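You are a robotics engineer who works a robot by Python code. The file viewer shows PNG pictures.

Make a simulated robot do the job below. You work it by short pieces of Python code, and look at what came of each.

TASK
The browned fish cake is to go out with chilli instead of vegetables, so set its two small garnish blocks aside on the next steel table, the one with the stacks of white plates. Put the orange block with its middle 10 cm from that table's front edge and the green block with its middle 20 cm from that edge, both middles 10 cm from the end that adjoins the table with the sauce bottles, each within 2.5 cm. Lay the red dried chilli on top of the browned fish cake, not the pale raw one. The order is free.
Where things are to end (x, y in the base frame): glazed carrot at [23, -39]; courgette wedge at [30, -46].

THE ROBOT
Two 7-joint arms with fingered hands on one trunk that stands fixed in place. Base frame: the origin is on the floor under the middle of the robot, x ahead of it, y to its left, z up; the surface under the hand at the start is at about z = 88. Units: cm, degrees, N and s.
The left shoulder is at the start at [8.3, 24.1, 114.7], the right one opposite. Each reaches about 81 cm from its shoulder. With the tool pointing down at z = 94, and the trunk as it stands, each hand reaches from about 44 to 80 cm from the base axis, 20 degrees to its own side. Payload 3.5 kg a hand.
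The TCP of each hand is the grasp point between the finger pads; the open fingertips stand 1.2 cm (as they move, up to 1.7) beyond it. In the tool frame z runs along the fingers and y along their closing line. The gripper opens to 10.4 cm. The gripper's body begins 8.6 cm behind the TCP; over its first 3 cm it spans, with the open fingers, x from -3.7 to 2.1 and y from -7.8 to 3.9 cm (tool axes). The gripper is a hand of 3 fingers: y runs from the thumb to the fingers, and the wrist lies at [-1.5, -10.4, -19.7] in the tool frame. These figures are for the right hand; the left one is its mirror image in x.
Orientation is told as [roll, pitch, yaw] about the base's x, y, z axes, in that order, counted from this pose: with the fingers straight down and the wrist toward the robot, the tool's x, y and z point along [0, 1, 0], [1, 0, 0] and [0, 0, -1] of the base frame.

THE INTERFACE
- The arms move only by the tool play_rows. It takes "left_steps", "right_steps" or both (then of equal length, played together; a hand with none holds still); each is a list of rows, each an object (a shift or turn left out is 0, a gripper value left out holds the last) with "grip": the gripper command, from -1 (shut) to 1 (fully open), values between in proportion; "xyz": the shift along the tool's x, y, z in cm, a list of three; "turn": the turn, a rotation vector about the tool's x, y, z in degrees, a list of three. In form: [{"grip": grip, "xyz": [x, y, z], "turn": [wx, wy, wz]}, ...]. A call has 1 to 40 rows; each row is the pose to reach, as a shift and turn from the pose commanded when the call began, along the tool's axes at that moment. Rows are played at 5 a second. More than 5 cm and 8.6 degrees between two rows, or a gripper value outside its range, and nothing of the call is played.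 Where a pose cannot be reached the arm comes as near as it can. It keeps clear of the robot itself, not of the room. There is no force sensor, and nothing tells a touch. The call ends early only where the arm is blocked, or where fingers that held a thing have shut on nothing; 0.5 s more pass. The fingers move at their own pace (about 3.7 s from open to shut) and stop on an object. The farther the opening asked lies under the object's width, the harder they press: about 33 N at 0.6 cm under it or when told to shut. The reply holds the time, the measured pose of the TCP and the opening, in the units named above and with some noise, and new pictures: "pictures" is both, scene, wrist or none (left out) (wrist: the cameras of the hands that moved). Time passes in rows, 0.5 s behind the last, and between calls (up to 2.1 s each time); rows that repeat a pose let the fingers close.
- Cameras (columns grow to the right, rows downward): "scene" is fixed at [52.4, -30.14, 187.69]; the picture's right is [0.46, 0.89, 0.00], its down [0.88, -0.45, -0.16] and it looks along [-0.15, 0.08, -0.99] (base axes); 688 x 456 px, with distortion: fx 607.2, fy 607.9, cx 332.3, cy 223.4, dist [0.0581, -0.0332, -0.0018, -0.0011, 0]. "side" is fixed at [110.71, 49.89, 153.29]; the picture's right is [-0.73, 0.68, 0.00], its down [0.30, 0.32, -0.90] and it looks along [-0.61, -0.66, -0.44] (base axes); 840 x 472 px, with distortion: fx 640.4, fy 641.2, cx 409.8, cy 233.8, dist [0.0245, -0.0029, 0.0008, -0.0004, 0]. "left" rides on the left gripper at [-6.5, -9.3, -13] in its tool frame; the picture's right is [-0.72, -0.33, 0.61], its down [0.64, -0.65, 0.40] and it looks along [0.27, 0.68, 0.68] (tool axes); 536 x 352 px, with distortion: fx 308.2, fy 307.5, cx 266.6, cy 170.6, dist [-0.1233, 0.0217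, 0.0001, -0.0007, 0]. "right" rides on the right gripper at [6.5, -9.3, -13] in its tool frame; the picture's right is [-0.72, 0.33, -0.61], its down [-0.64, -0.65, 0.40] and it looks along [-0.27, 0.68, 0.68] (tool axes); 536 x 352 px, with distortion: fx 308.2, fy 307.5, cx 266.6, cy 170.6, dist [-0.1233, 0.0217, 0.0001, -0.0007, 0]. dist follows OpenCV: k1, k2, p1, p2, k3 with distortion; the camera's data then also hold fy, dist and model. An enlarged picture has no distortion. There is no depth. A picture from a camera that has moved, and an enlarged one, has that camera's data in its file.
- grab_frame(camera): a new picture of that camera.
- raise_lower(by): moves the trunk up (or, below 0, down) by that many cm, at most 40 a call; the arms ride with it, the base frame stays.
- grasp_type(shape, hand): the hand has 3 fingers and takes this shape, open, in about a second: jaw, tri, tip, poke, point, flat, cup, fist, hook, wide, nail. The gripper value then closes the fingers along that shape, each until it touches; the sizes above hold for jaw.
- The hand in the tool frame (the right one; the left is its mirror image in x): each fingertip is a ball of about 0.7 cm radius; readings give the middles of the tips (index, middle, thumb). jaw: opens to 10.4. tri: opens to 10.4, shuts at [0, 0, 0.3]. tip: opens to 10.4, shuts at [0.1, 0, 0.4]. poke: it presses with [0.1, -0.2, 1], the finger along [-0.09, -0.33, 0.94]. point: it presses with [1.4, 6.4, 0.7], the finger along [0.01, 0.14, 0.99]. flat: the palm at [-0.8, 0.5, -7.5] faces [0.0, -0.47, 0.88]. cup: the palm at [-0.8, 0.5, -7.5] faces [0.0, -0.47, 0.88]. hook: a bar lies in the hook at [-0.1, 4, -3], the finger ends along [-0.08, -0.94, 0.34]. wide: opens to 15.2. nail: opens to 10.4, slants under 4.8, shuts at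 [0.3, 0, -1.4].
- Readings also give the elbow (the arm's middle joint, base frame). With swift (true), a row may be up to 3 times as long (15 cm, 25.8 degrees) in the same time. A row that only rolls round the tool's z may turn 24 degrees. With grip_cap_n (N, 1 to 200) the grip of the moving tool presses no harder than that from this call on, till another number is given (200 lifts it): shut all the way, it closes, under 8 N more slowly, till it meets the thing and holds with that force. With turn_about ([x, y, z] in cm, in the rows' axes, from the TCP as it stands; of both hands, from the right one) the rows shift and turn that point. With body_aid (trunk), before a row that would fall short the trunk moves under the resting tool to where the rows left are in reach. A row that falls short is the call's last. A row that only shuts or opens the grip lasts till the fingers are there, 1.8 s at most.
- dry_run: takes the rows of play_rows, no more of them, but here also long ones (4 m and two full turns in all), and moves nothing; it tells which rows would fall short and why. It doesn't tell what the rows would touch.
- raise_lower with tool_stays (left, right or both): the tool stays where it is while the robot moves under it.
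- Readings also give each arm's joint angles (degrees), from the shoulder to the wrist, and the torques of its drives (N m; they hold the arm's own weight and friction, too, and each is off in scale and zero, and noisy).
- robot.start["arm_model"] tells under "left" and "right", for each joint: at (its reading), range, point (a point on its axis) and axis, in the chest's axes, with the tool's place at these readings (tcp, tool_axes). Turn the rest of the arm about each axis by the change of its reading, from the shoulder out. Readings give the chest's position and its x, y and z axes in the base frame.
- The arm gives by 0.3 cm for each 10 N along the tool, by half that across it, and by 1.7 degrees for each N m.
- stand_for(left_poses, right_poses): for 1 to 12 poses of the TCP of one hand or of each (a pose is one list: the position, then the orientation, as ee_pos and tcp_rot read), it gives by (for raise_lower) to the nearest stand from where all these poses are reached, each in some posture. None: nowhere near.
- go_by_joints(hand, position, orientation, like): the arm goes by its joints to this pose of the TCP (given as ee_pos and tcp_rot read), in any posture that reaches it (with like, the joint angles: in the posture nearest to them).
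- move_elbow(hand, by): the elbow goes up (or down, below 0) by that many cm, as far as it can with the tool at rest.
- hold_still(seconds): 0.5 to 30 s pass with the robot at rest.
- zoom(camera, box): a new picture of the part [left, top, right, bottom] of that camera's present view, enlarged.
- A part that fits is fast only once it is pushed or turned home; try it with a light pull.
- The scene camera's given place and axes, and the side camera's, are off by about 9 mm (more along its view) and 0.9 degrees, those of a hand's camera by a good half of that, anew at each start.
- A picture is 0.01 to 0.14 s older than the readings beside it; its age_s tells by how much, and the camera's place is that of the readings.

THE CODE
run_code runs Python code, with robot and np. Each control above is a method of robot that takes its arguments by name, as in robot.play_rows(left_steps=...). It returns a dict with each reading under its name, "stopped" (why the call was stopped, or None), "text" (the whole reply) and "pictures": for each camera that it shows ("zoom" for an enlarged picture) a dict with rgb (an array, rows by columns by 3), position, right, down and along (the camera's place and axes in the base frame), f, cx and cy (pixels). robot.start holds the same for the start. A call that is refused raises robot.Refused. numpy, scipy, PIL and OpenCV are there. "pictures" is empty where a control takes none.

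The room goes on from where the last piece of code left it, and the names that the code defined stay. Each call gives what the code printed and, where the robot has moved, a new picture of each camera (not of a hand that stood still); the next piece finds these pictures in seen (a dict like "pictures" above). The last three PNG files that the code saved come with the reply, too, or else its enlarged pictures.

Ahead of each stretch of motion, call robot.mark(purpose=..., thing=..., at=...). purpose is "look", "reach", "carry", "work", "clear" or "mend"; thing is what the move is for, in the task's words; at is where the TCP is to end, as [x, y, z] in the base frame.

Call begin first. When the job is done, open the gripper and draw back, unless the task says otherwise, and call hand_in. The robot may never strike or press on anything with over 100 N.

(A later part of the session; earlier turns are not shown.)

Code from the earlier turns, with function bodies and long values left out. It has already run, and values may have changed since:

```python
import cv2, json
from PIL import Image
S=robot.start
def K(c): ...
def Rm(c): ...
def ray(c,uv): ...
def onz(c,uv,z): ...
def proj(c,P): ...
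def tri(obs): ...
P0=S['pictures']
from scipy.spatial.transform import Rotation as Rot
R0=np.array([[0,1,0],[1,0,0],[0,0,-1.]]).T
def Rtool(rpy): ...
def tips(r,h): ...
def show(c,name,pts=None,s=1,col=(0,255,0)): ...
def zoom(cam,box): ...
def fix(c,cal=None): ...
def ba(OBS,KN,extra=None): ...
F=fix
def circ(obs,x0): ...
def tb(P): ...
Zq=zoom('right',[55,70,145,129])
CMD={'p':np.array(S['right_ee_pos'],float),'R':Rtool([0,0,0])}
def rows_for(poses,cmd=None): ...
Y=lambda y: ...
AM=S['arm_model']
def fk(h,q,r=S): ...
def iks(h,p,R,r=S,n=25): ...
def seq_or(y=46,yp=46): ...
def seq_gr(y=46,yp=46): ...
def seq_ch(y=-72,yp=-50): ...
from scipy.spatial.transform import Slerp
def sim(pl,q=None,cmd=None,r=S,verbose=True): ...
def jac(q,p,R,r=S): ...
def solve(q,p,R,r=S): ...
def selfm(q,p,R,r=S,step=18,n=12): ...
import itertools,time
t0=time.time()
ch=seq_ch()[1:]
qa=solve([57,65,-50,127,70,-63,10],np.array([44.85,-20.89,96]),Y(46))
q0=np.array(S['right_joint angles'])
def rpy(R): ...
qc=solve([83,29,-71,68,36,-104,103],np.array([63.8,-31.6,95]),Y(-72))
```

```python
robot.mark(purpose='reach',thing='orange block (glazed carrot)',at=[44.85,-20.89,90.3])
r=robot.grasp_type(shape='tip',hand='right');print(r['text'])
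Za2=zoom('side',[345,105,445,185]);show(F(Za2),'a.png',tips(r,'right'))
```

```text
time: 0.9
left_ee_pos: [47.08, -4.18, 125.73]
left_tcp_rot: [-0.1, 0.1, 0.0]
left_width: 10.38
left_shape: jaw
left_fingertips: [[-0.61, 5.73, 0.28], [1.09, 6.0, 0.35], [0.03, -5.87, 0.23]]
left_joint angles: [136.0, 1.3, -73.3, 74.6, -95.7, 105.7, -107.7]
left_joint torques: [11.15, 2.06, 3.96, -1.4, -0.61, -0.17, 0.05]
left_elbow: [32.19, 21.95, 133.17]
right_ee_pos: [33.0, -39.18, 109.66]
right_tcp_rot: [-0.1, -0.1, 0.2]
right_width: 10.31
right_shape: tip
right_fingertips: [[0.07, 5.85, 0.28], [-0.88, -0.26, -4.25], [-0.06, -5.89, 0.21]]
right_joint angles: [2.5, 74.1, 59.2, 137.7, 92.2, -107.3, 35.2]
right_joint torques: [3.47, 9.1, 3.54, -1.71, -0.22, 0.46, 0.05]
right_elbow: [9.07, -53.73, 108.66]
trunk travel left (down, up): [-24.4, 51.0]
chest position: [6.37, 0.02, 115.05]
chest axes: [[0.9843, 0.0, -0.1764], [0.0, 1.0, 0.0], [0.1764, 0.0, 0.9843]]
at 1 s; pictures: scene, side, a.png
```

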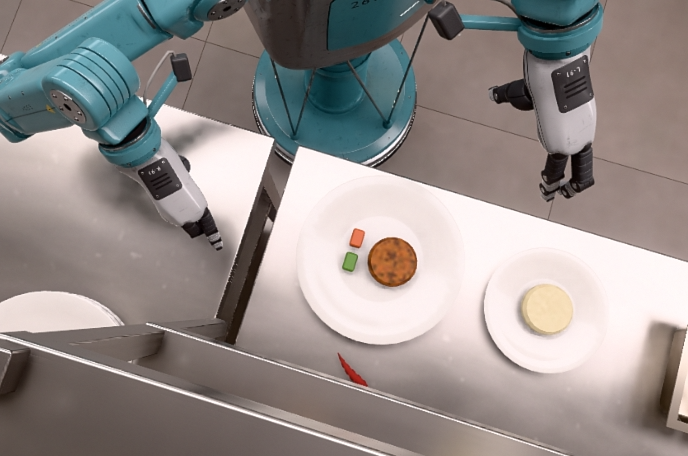

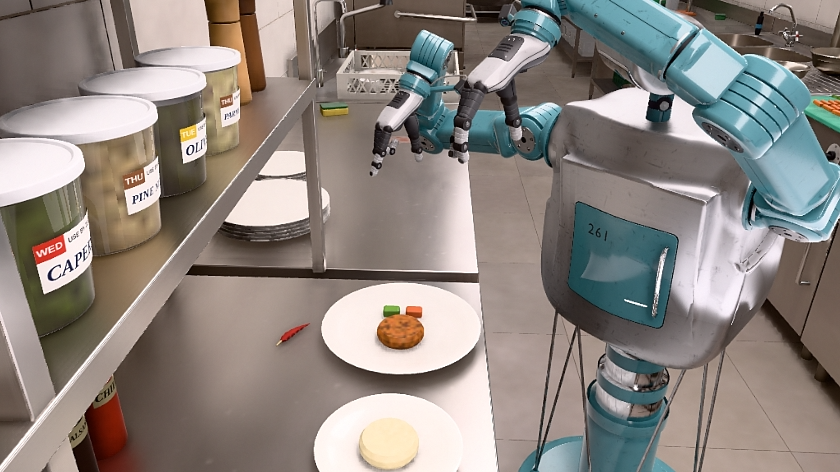

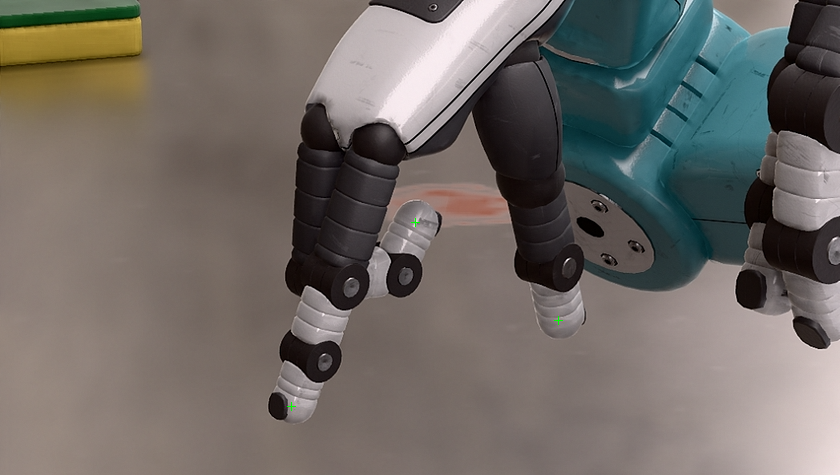

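```python
from scipy.interpolate import PchipInterpolator
def G(w): return w/5.2-1
def brief(r):
    for k in ['stopped','time','right_ee_pos','right_tcp_rot','right_width','right_fingertips','right_joint angles','right_joint torques','right_elbow','chest position']: print(k,r.get(k))
    print('tips',tips(r,'right').round(2).tolist())
    ex=[l for l in r['text'].split('\n') if not l.startswith(('left_','right_','time','trunk travel','chest'))]
    if ex: print(ex)
def play(poses,**kw):
    global last
    r=robot.play_rows(right_steps=rows_for(poses),**kw);last=r
    if r['stopped'] is None and 'short' not in r['text']:
        CMD['p']=np.array(poses[-1][0],float);CMD['R']=poses[-1][1]
    else:
        print('!!!',r['text']);CMD['p']=np.array(r['right_ee_pos']);CMD['R']=Rtool(r['right_tcp_rot'])
    return r
def path(way,n,g=None,ease=True):
    # way: list of (xyz, rpy); smooth curve from the commanded pose
    W=np.array([np.r_[CMD['p'],rpy(CMD['R'])]]+[np.r_[p,o] for p,o in way],float)
    d=np.maximum(np.linalg.norm(np.diff(W[:,:3],axis=0),axis=1),np.linalg.norm(np.diff(W[:,3:],axis=0),axis=1)/3)
    s=np.r_[0,np.cumsum(d)]/d.sum();f=PchipInterpolator(s,W)
    t=np.linspace(0,1,n+1)[1:]
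    if ease: t=.25*t+.75*(3*t**2-2*t**3)
    return [(w[:3],Rtool(w[3:]),g) for w in f(t)]
pv=np.array([43.0,-25.0,102.0]);qv=solve(qa,pv,Y(36));print(qv)
r=robot.go_by_joints(hand='right',position=pv.tolist(),orientation=[0,0,36],like=[float(v) for v in qv]);brief(r)
CMD['p']=pv;CMD['R']=Y(36)
if r['stopped'] is None and np.linalg.norm(np.array(r['right_ee_pos'])-pv)<.5:
    r=play(path([([44.6,-21.3,96.5],[0,0,45]),([44.75,-20.8,93.3],[0,0,46])],12,G(2.9)),pictures='none');brief(r)
```

```text
[ 69.97  72.52 -39.9  131.35  85.05 -76.59  19.48]
stopped None
time 3.9
right_ee_pos [43.08, -25.06, 102.04]
right_tcp_rot [0.0, -0.1, 36.1]
right_width 10.39
right_fingertips [[0.02, 5.83, 0.21], [-0.91, -0.29, -4.71], [0.05, -5.96, 0.2]]
right_joint angles [68.8, 72.1, -38.3, 131.3, 85.0, -77.1, 19.2]
right_joint torques [7.39, 3.97, 5.71, -0.91, -0.03, 0.59, 0.01]
right_elbow [18.94, -52.32, 110.94]
chest position [6.38, 0.02, 115.02]
tips [[47.78, -21.61, 101.84], [43.38, -25.97, 106.75], [38.24, -28.53, 101.83]]
stopped None
time 6.8
right_ee_pos [44.68, -20.85, 93.23]
right_tcp_rot [-0.1, 0.1, 45.7]
right_width 2.94
right_fingertips [[-0.1, 2.13, 0.32], [-1.01, -0.37, -4.71], [0.0, -2.3, 0.28]]
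right_joint angles [59.3, 63.8, -45.9, 127.9, 73.6, -68.8, 10.7]
right_joint torques [8.25, 4.68, 5.41, 0.77, -0.08, 0.59, 0.07]
right_elbow [21.05, -50.32, 106.26]
chest position [6.38, 0.02, 115.02]
tips [[46.24, -19.4, 92.91], [45.14, -21.81, 97.94], [43.07, -22.5, 92.95]]
["right joints allow a turn about the tool's z of: [140.0, -190.0]"]
at 7 s; pictures: scene, right, side
```

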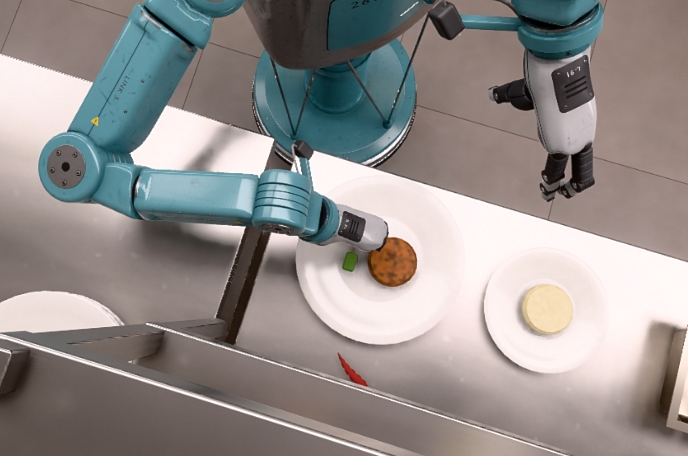

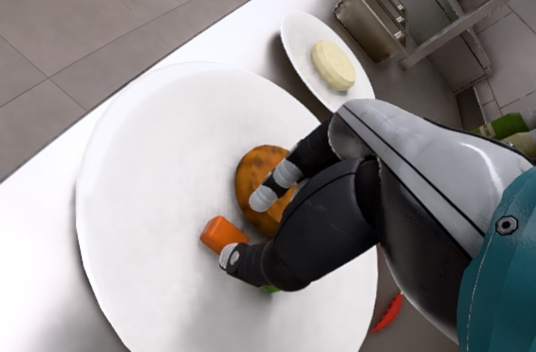

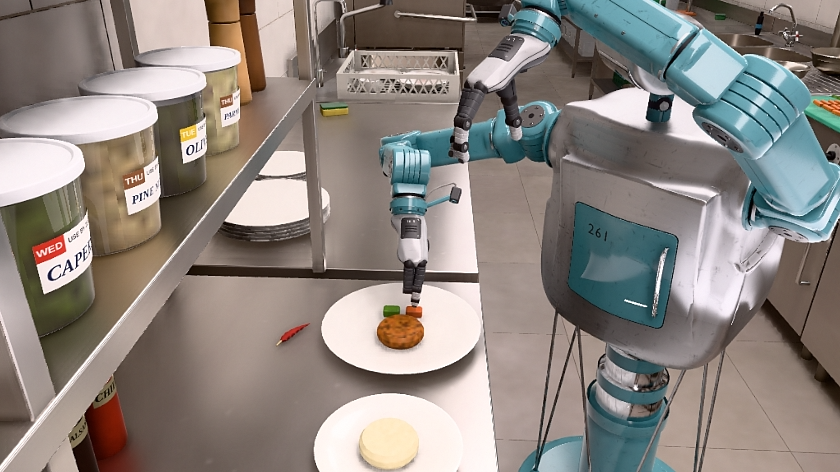

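```python
def box(c,yaw,L=3,W=2,z0=88.9,z1=90.7):
    u=np.array([np.cos(np.radians(yaw)),np.sin(np.radians(yaw)),0]);v=np.array([-u[1],u[0],0]);c=np.r_[c[:2],0]
    P={(a,b,k):c+a*u*L/2+b*v*W/2+[0,0,z] for a in(-1,1) for b in(-1,1) for k,z in((-1,z0),(1,z1))}
    return [(P[a],P[b]) for a in P for b in P if a<b and sum(x!=y for x,y in zip(a,b))==1]
def ring(c,R,z,n=32):
    q=[np.array([c[0]+R*np.cos(t),c[1]+R*np.sin(t),z]) for t in np.linspace(0,2*np.pi,n+1)];return list(zip(q[:-1],q[1:]))
def draw(c,name,segs=(),balls=(),s=1):
    c=F(c);im=cv2.resize(np.ascontiguousarray(c['rgb']),None,fx=s,fy=s,interpolation=cv2.INTER_CUBIC)
    px=lambda P:tuple(int(round(v)) for v in (proj(c,P)[0]+.5)*s-.5)
    for a,b in segs: cv2.line(im,px(a),px(b),(0,0,255),1,cv2.LINE_AA)
    for P in balls: cv2.circle(im,px(P),int(.72*c['f']*s/((P-c['position'])@c['along'])),(0,255,0),1,cv2.LINE_AA)
    Image.fromarray(im).save(name)
OR=np.array([44.87,-20.88]);GR=np.array([47.71,-23.69]);CK=np.array([50.83,-17.71])
segs=box(OR,-44)+box(GR,-44)+ring(CK,3.5,91.16)
A1=zoom('right',[180,140,340,300]);draw(A1,'a.png',segs,tips(last,'right'),2)
A2=zoom('side',[360,270,450,352]);draw(A2,'b.png',segs,tips(last,'right'),2)
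draw(Zq,'c.png',segs,(),2)
```

```text
at 7 s; pictures: a.png, b.png, c.png
```

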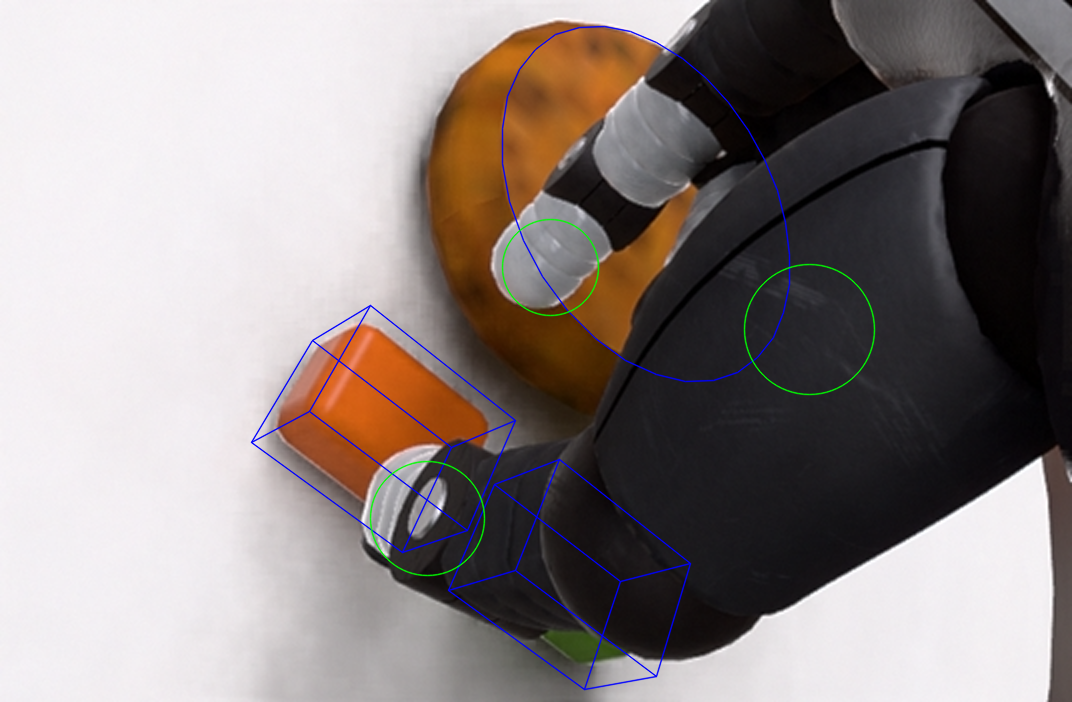

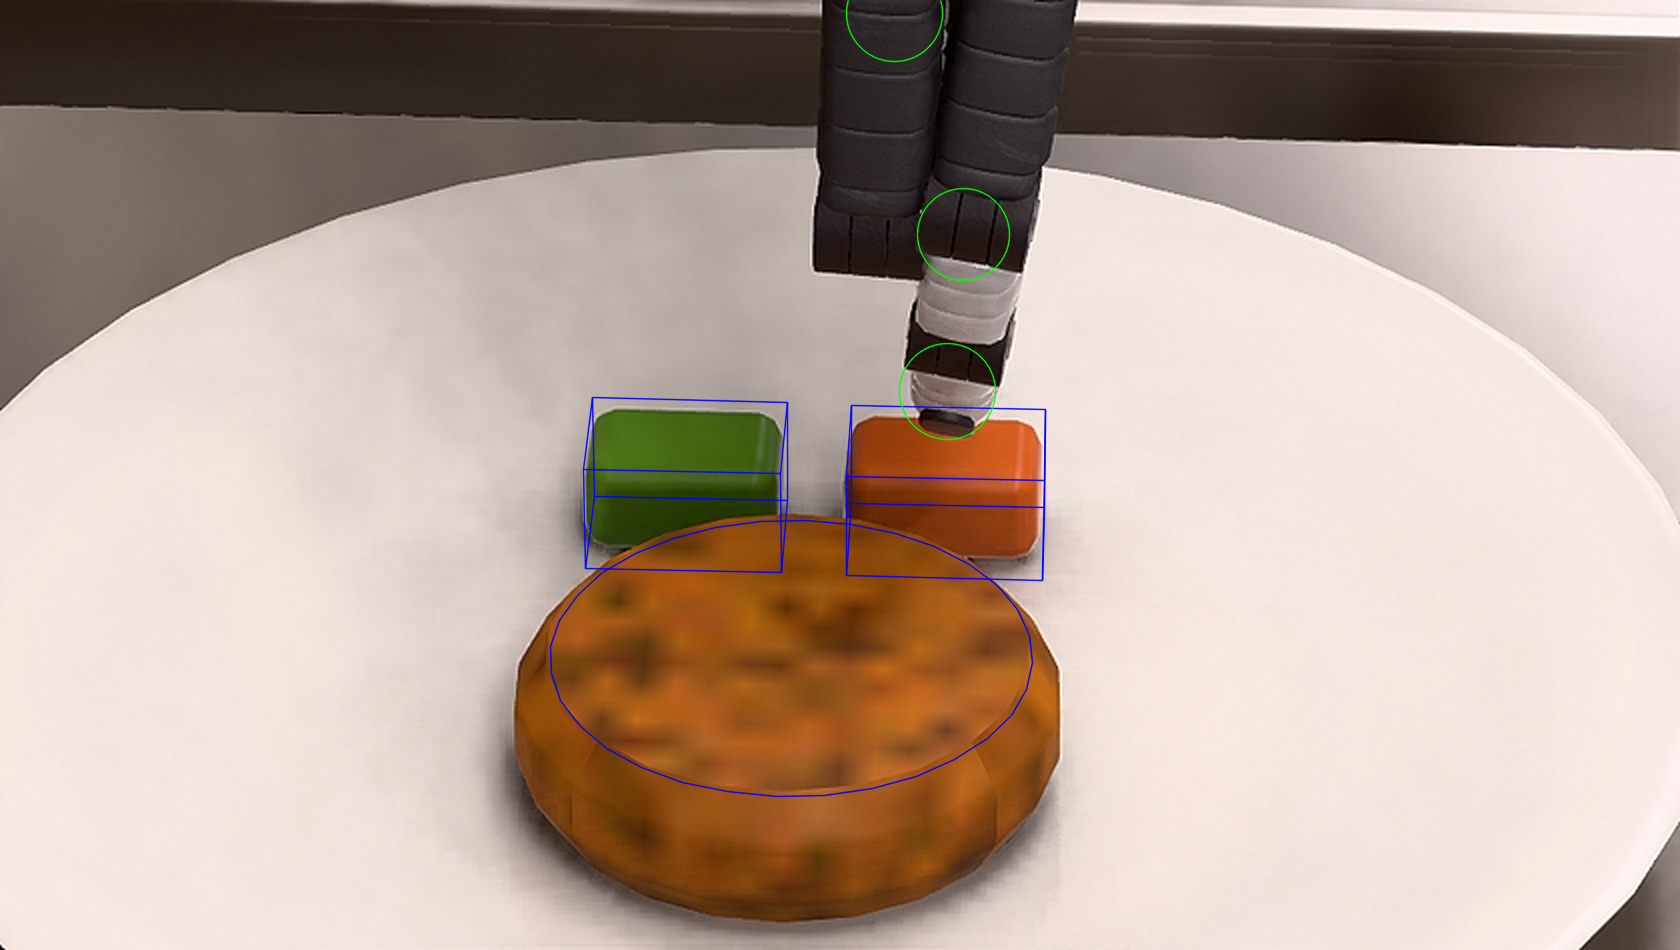

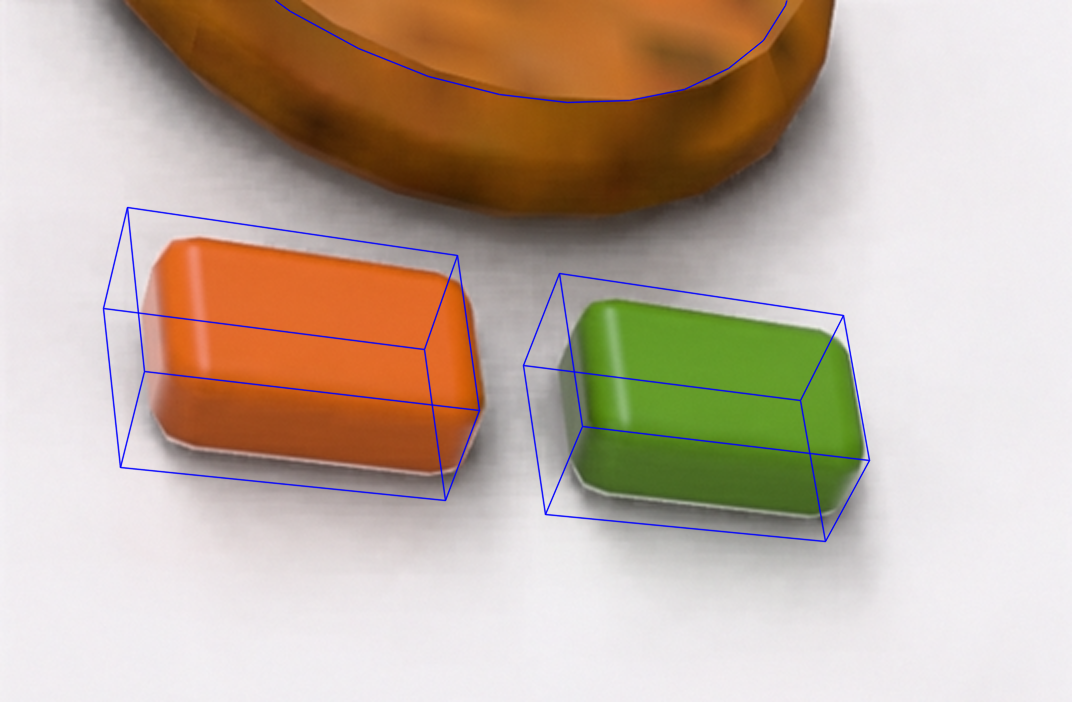

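```python
pg=np.array([44.78,-20.8,90.3])
ps=path([(pg,[0,0,46])],4)+[(pg,Y(46),-1)]
r=play(ps,grip_cap_n=8);brief(r)
A1=zoom('right',[180,140,340,300]);draw(A1,'a.png',(),(),2)
A2=zoom('side',[360,270,450,352]);draw(A2,'b.png',(),(),1)
```

```text
stopped None
time 9.5
right_ee_pos [44.79, -20.8, 90.21]
right_tcp_rot [-0.1, 0.1, 45.7]
right_width 1.71
right_fingertips [[0.08, 1.5, 0.41], [-0.87, -0.44, -5.28], [0.01, -1.6, 0.33]]
right_joint angles [55.2, 63.7, -47.7, 127.2, 69.4, -64.9, 9.9]
right_joint torques [8.61, 4.52, 5.91, 1.12, 0.0, 0.51, 0.08]
right_elbow [20.51, -50.07, 105.25]
chest position [6.38, 0.02, 115.02]
tips [[45.78, -19.67, 89.8], [45.11, -21.71, 95.49], [43.67, -21.94, 89.88]]
["right joints allow a turn about the tool's z of: [140.0, -190.0]"]
at 9 s; pictures: scene, right, side, a.png, b.png
```

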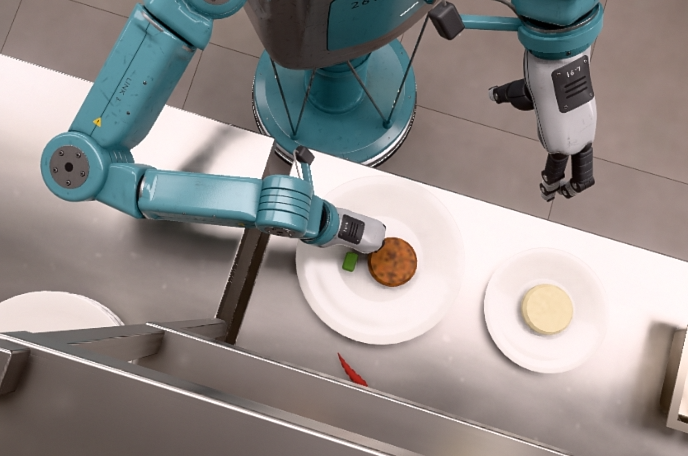

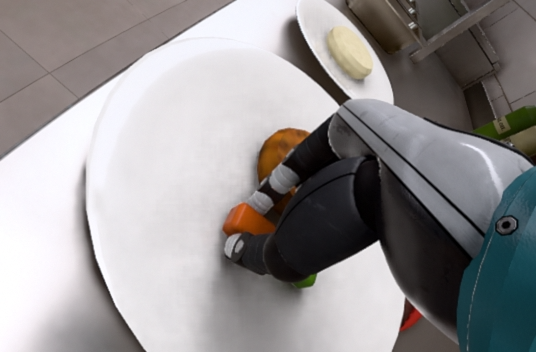

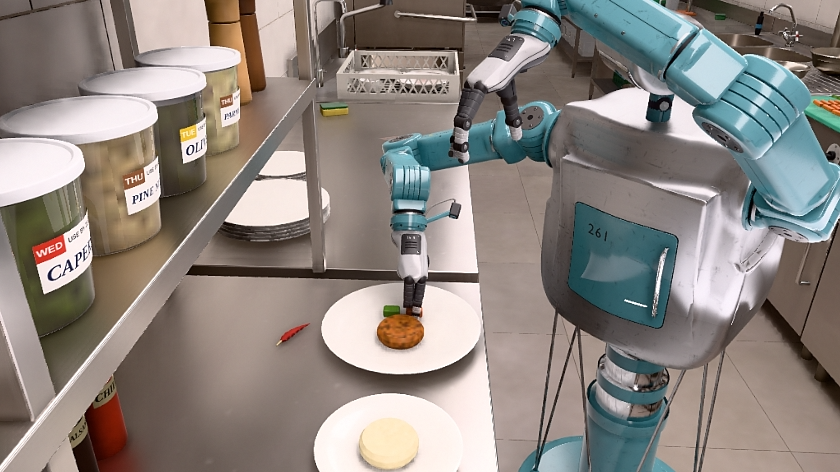

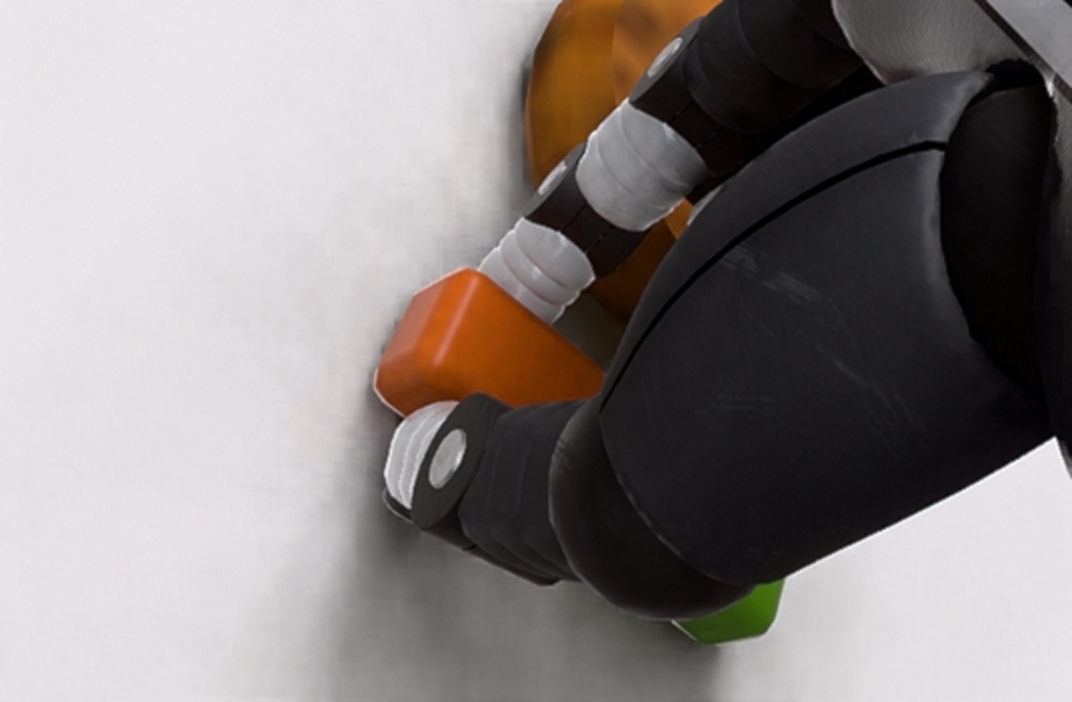

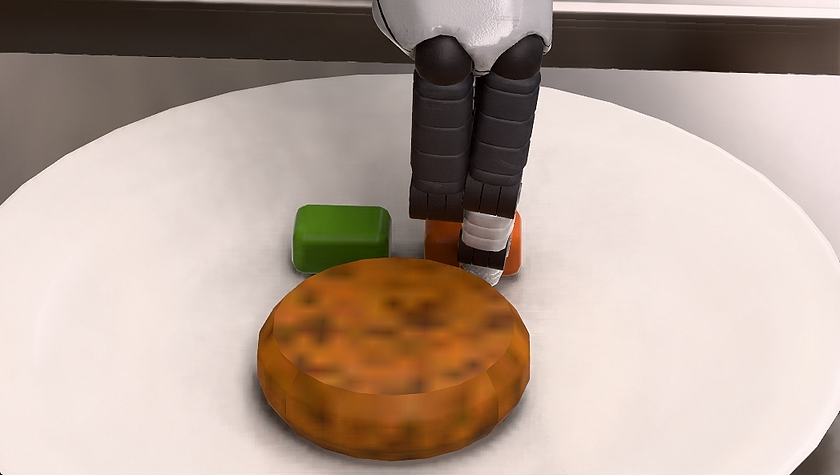

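```python
PO=np.array([23.15,-39.05])
ps=path([([44.6,-20.95,93.3],[0,0,46]),([40,-25,95],[0,0,46]),([28,-35,94.2],[0,0,46]),([23.4,-38.85,91.8],[0,0,46]),(np.r_[PO,89.4],[0,0,46])],18)
d=robot.dry_run(right_steps=rows_for(ps));print(d['text'])
if 'short' not in d['text']:
    robot.mark(purpose='carry',thing='orange block (glazed carrot)',at=[23.15,-39.05,89.4])
    r=play(ps);brief(r)
    A1=zoom('right',[180,140,340,300]);draw(A1,'a.png',(),(),2)
    u=proj(F(P0['side']),[23.2,-39.1,89])[0]
    A2=zoom('side',[int(u[0]-60),int(u[1]-40),int(u[0]+60),int(u[1]+35)]);draw(A2,'b.png',(),(),1)
```

```text
every row is in reach
right fingertips at the last pose, as now bent (base frame): [[24.1, -37.9, 89.0], [23.5, -40.0, 94.6], [22.0, -40.2, 89.1]]
stopped None
time 13.6
right_ee_pos [23.14, -39.08, 89.33]
right_tcp_rot [-0.1, 0.1, 45.7]
right_width 1.76
right_fingertips [[0.08, 1.5, 0.41], [-0.91, -0.22, -5.9], [0.03, -1.55, 0.26]]
right_joint angles [70.3, 131.3, -91.4, 139.4, 122.8, -34.6, -63.7]
right_joint torques [-2.19, 4.28, 4.09, 0.13, 0.27, 0.25, 0.14]
right_elbow [-7.12, -48.48, 123.44]
chest position [6.37, 0.02, 115.06]
tips [[24.13, -37.95, 88.92], [23.64, -39.86, 95.23], [22.04, -40.17, 89.07]]
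["right joints allow a turn about the tool's z of: [10.0, -170.0]"]
at 14 s; pictures: scene, right, side, a.png, b.png
```

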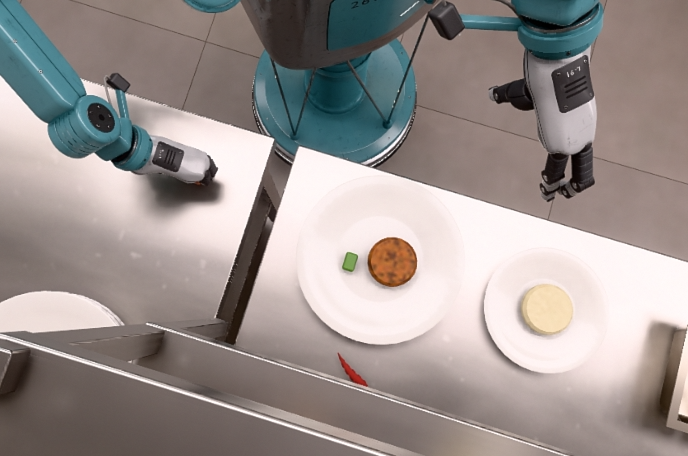

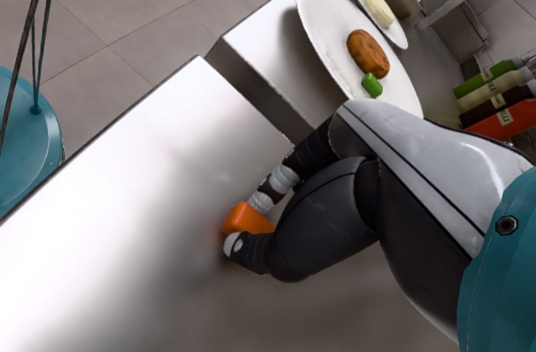

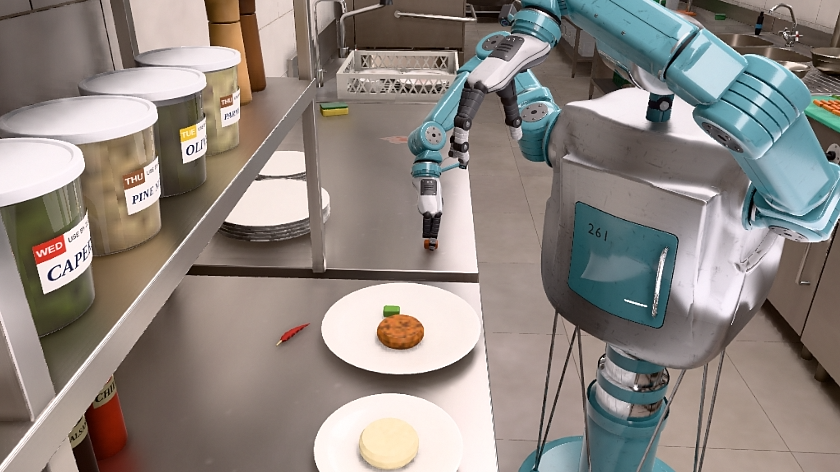

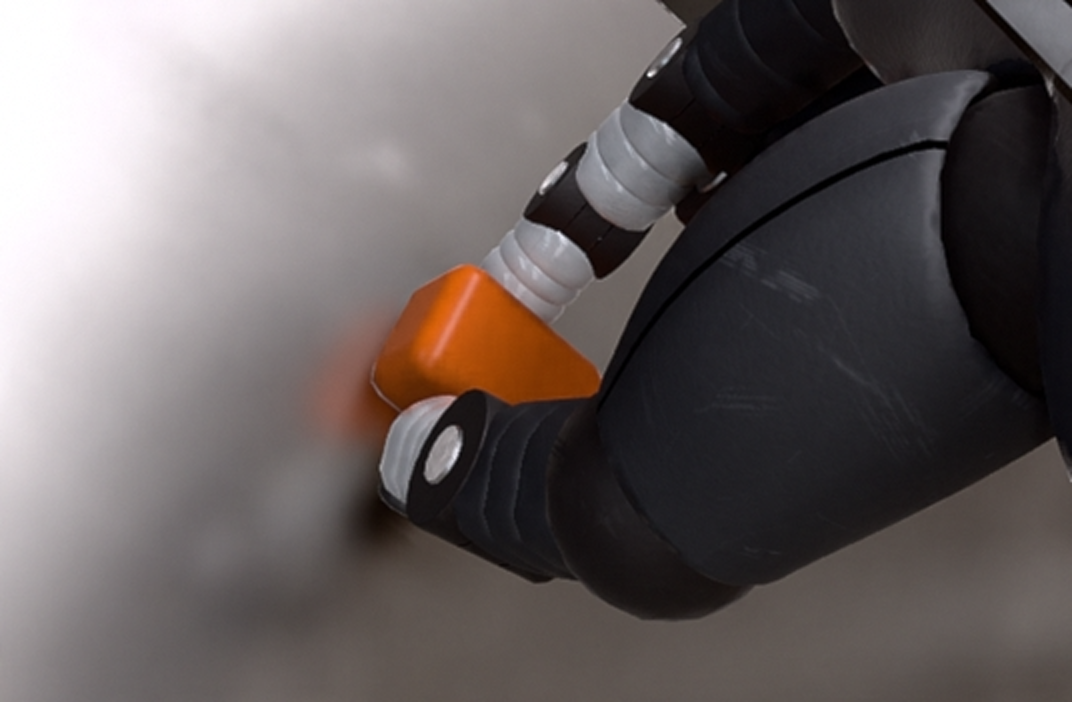

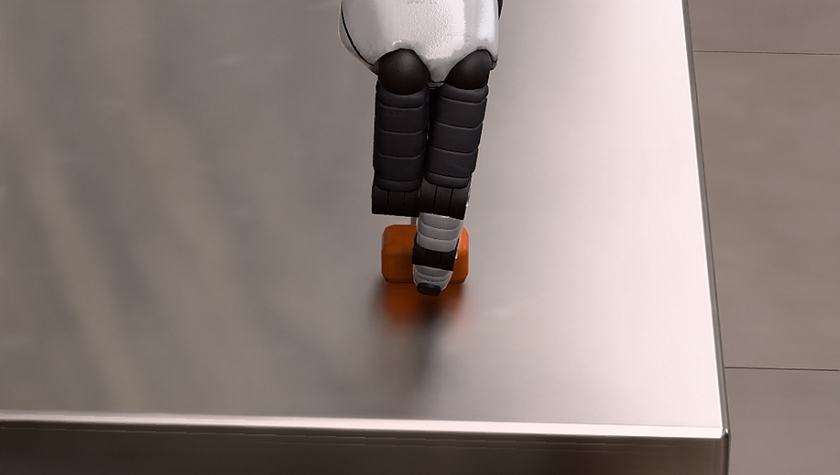

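```python
robot.mark(purpose='clear',thing='orange block (glazed carrot)',at=[23.15,-39.05,89.4])
r=play([(CMD['p'],CMD['R'],G(2.9))]);print(r['right_width'])
pg=np.array([47.86,-23.9,90.3])
ps=path([([23.35,-38.9,92.3],[0,0,46]),([28,-36,94.2],[0,0,46]),([43,-27,94.8],[0,0,46]),([47.86,-23.9,92.8],[0,0,46])],14)
d=robot.dry_run(right_steps=rows_for(ps));print(d['text'])
if 'short' not in d['text'] and r['right_width']>2.5:
    robot.mark(purpose='reach',thing='green block (courgette wedge)',at=pg.tolist())
    r=play(ps);brief(r)
    segs=box(GR,-44,2.9,1.85,89,90.6)+ring(CK,3.5,91.16)
    A1=zoom('right',[180,140,340,300]);draw(A1,'a.png',segs,tips(last,'right'),2)
    A2=zoom('side',[350,225,480,352]);draw(A2,'b.png',segs,tips(last,'right'),2)
```

```text
2.98
every row is in reach
right fingertips at the last pose, as now bent (base frame): [[49.3, -22.4, 92.4], [48.2, -24.8, 97.7], [46.3, -25.5, 92.5]]
stopped None
time 18.2
right_ee_pos [47.83, -24.0, 92.62]
right_tcp_rot [0.0, 0.2, 45.7]
right_width 2.99
right_fingertips [[0.09, 2.16, 0.39], [-0.83, -0.36, -4.72], [-0.06, -2.25, 0.36]]
right_joint angles [56.8, 63.3, -42.1, 119.2, 77.2, -68.4, 0.7]
right_joint torques [9.35, 4.7, 5.68, 0.99, 0.02, 0.55, 0.11]
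right_elbow [20.93, -50.09, 105.49]
chest position [6.38, 0.02, 115.05]
tips [[49.27, -22.39, 92.22], [48.18, -24.83, 97.34], [46.3, -25.65, 92.27]]
["right joints allow a turn about the tool's z of: [150.0, -180.0]"]
at 18 s; pictures: scene, right, side, a.png, b.png
```

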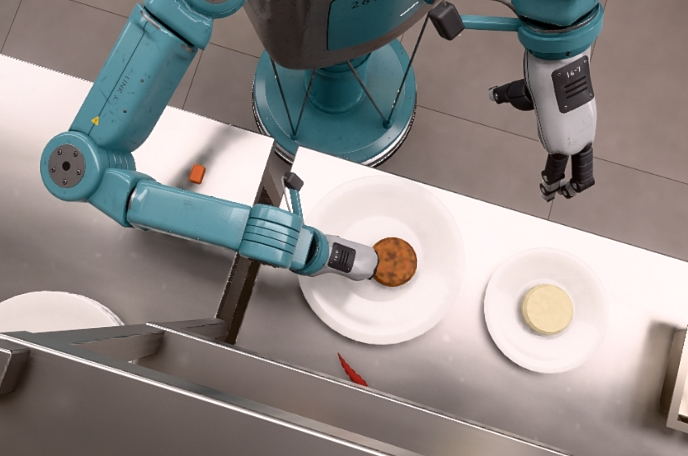

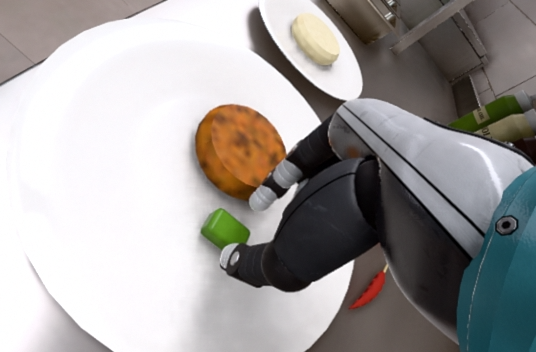

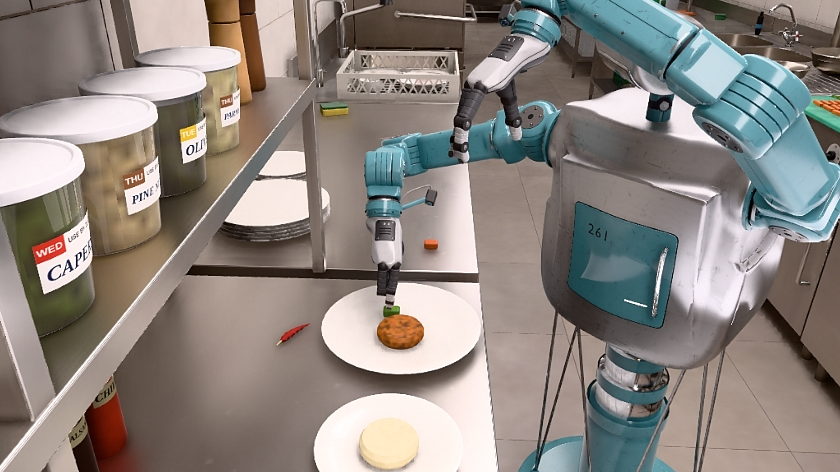

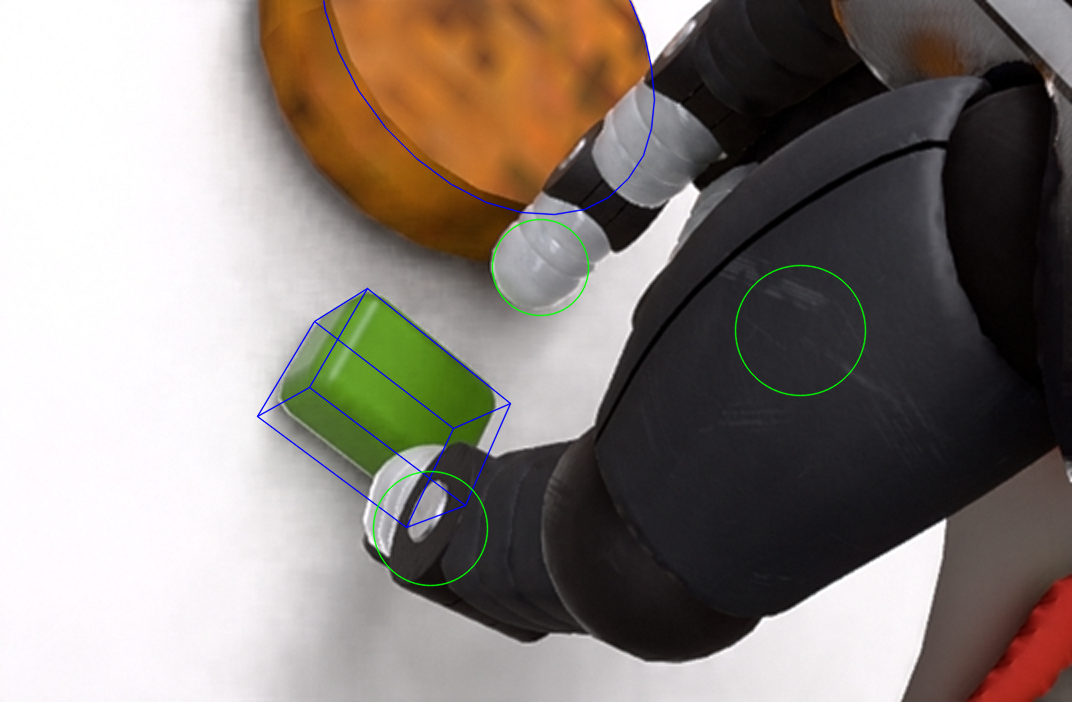

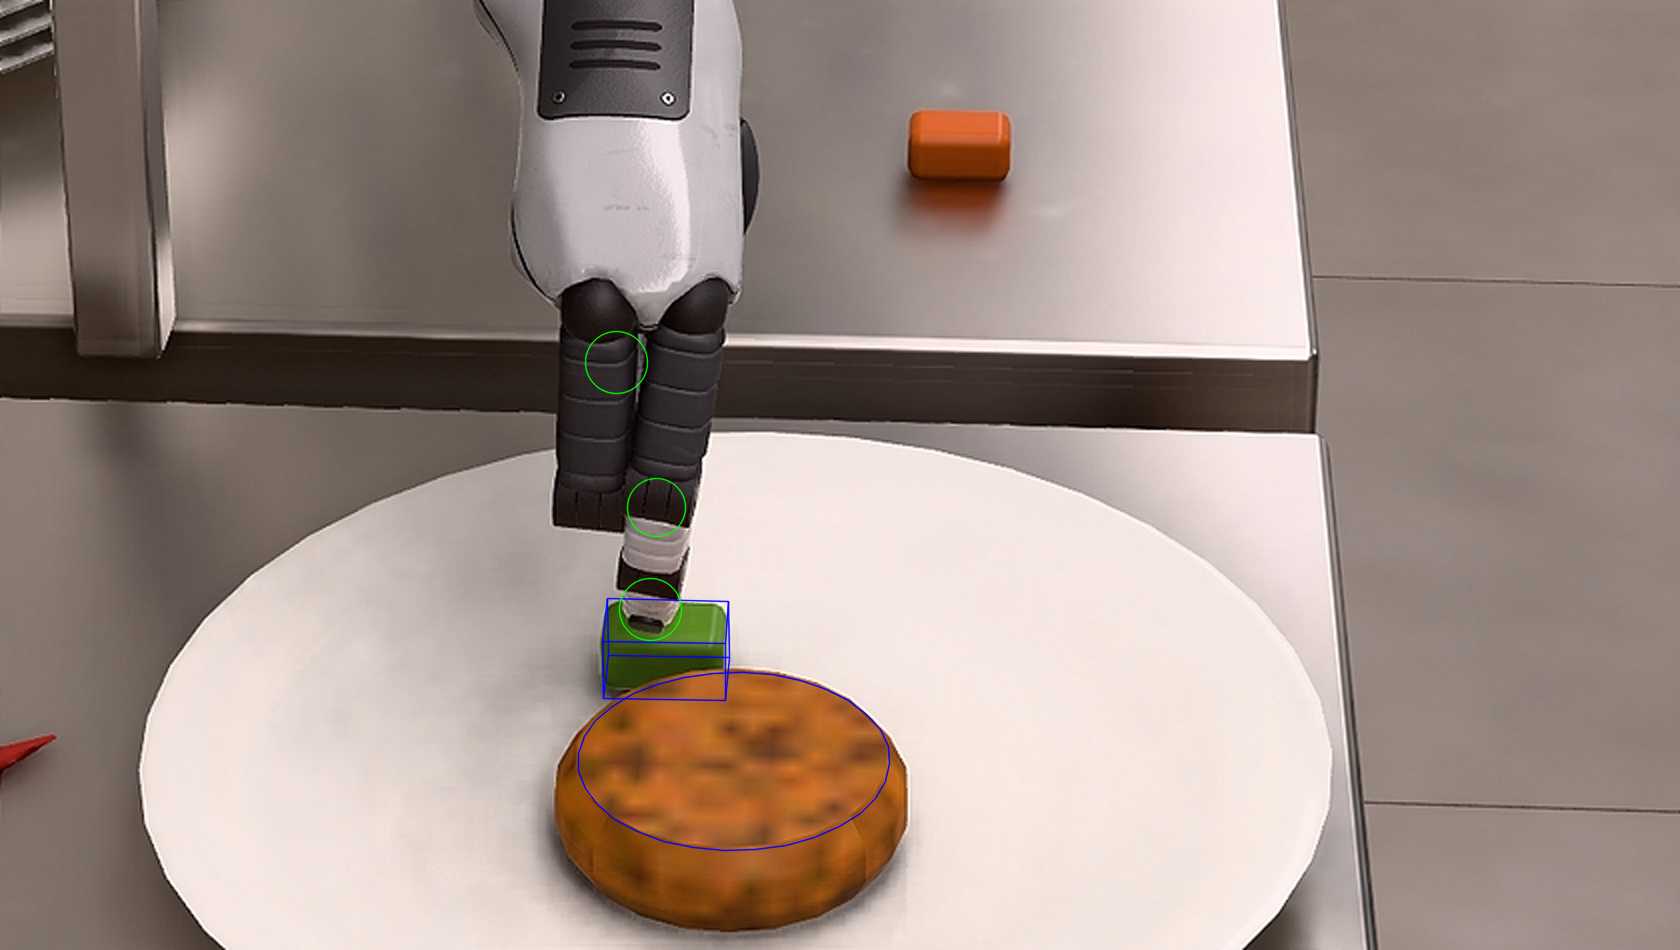

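```python
C1=zoom('right',[325,255,415,314]);draw(C1,'c.png',(),(),2)
pg=np.array([47.86,-23.85,90.35])
r=play(path([(pg,[0,0,46])],4)+[(pg,Y(46),-1)],grip_cap_n=8);brief(r)
A1=zoom('right',[180,140,340,300]);draw(A1,'a.png',(),(),2)
C2=zoom('right',[340,240,430,299]);draw(C2,'b.png',(),(),2)
```

```text
stopped None
time 20.7
right_ee_pos [47.84, -23.97, 90.3]
right_tcp_rot [-0.1, 0.1, 45.7]
right_width 1.65
right_fingertips [[-0.07, 1.31, 0.4], [-0.69, -0.28, -5.21], [0.02, -1.75, 0.32]]
right_joint angles [53.8, 63.0, -43.3, 118.4, 74.7, -65.2, -0.2]
right_joint torques [8.92, 4.8, 5.73, 1.05, 0.1, 0.51, 0.05]
right_elbow [20.53, -50.09, 104.71]
chest position [6.37, 0.02, 115.06]
tips [[48.81, -23.08, 89.9], [48.14, -24.64, 95.51], [46.6, -25.21, 89.98]]
["right joints allow a turn about the tool's z of: [150.0, -180.0]"]
at 21 s; pictures: scene, right, side, c.png, a.png, b.png
```

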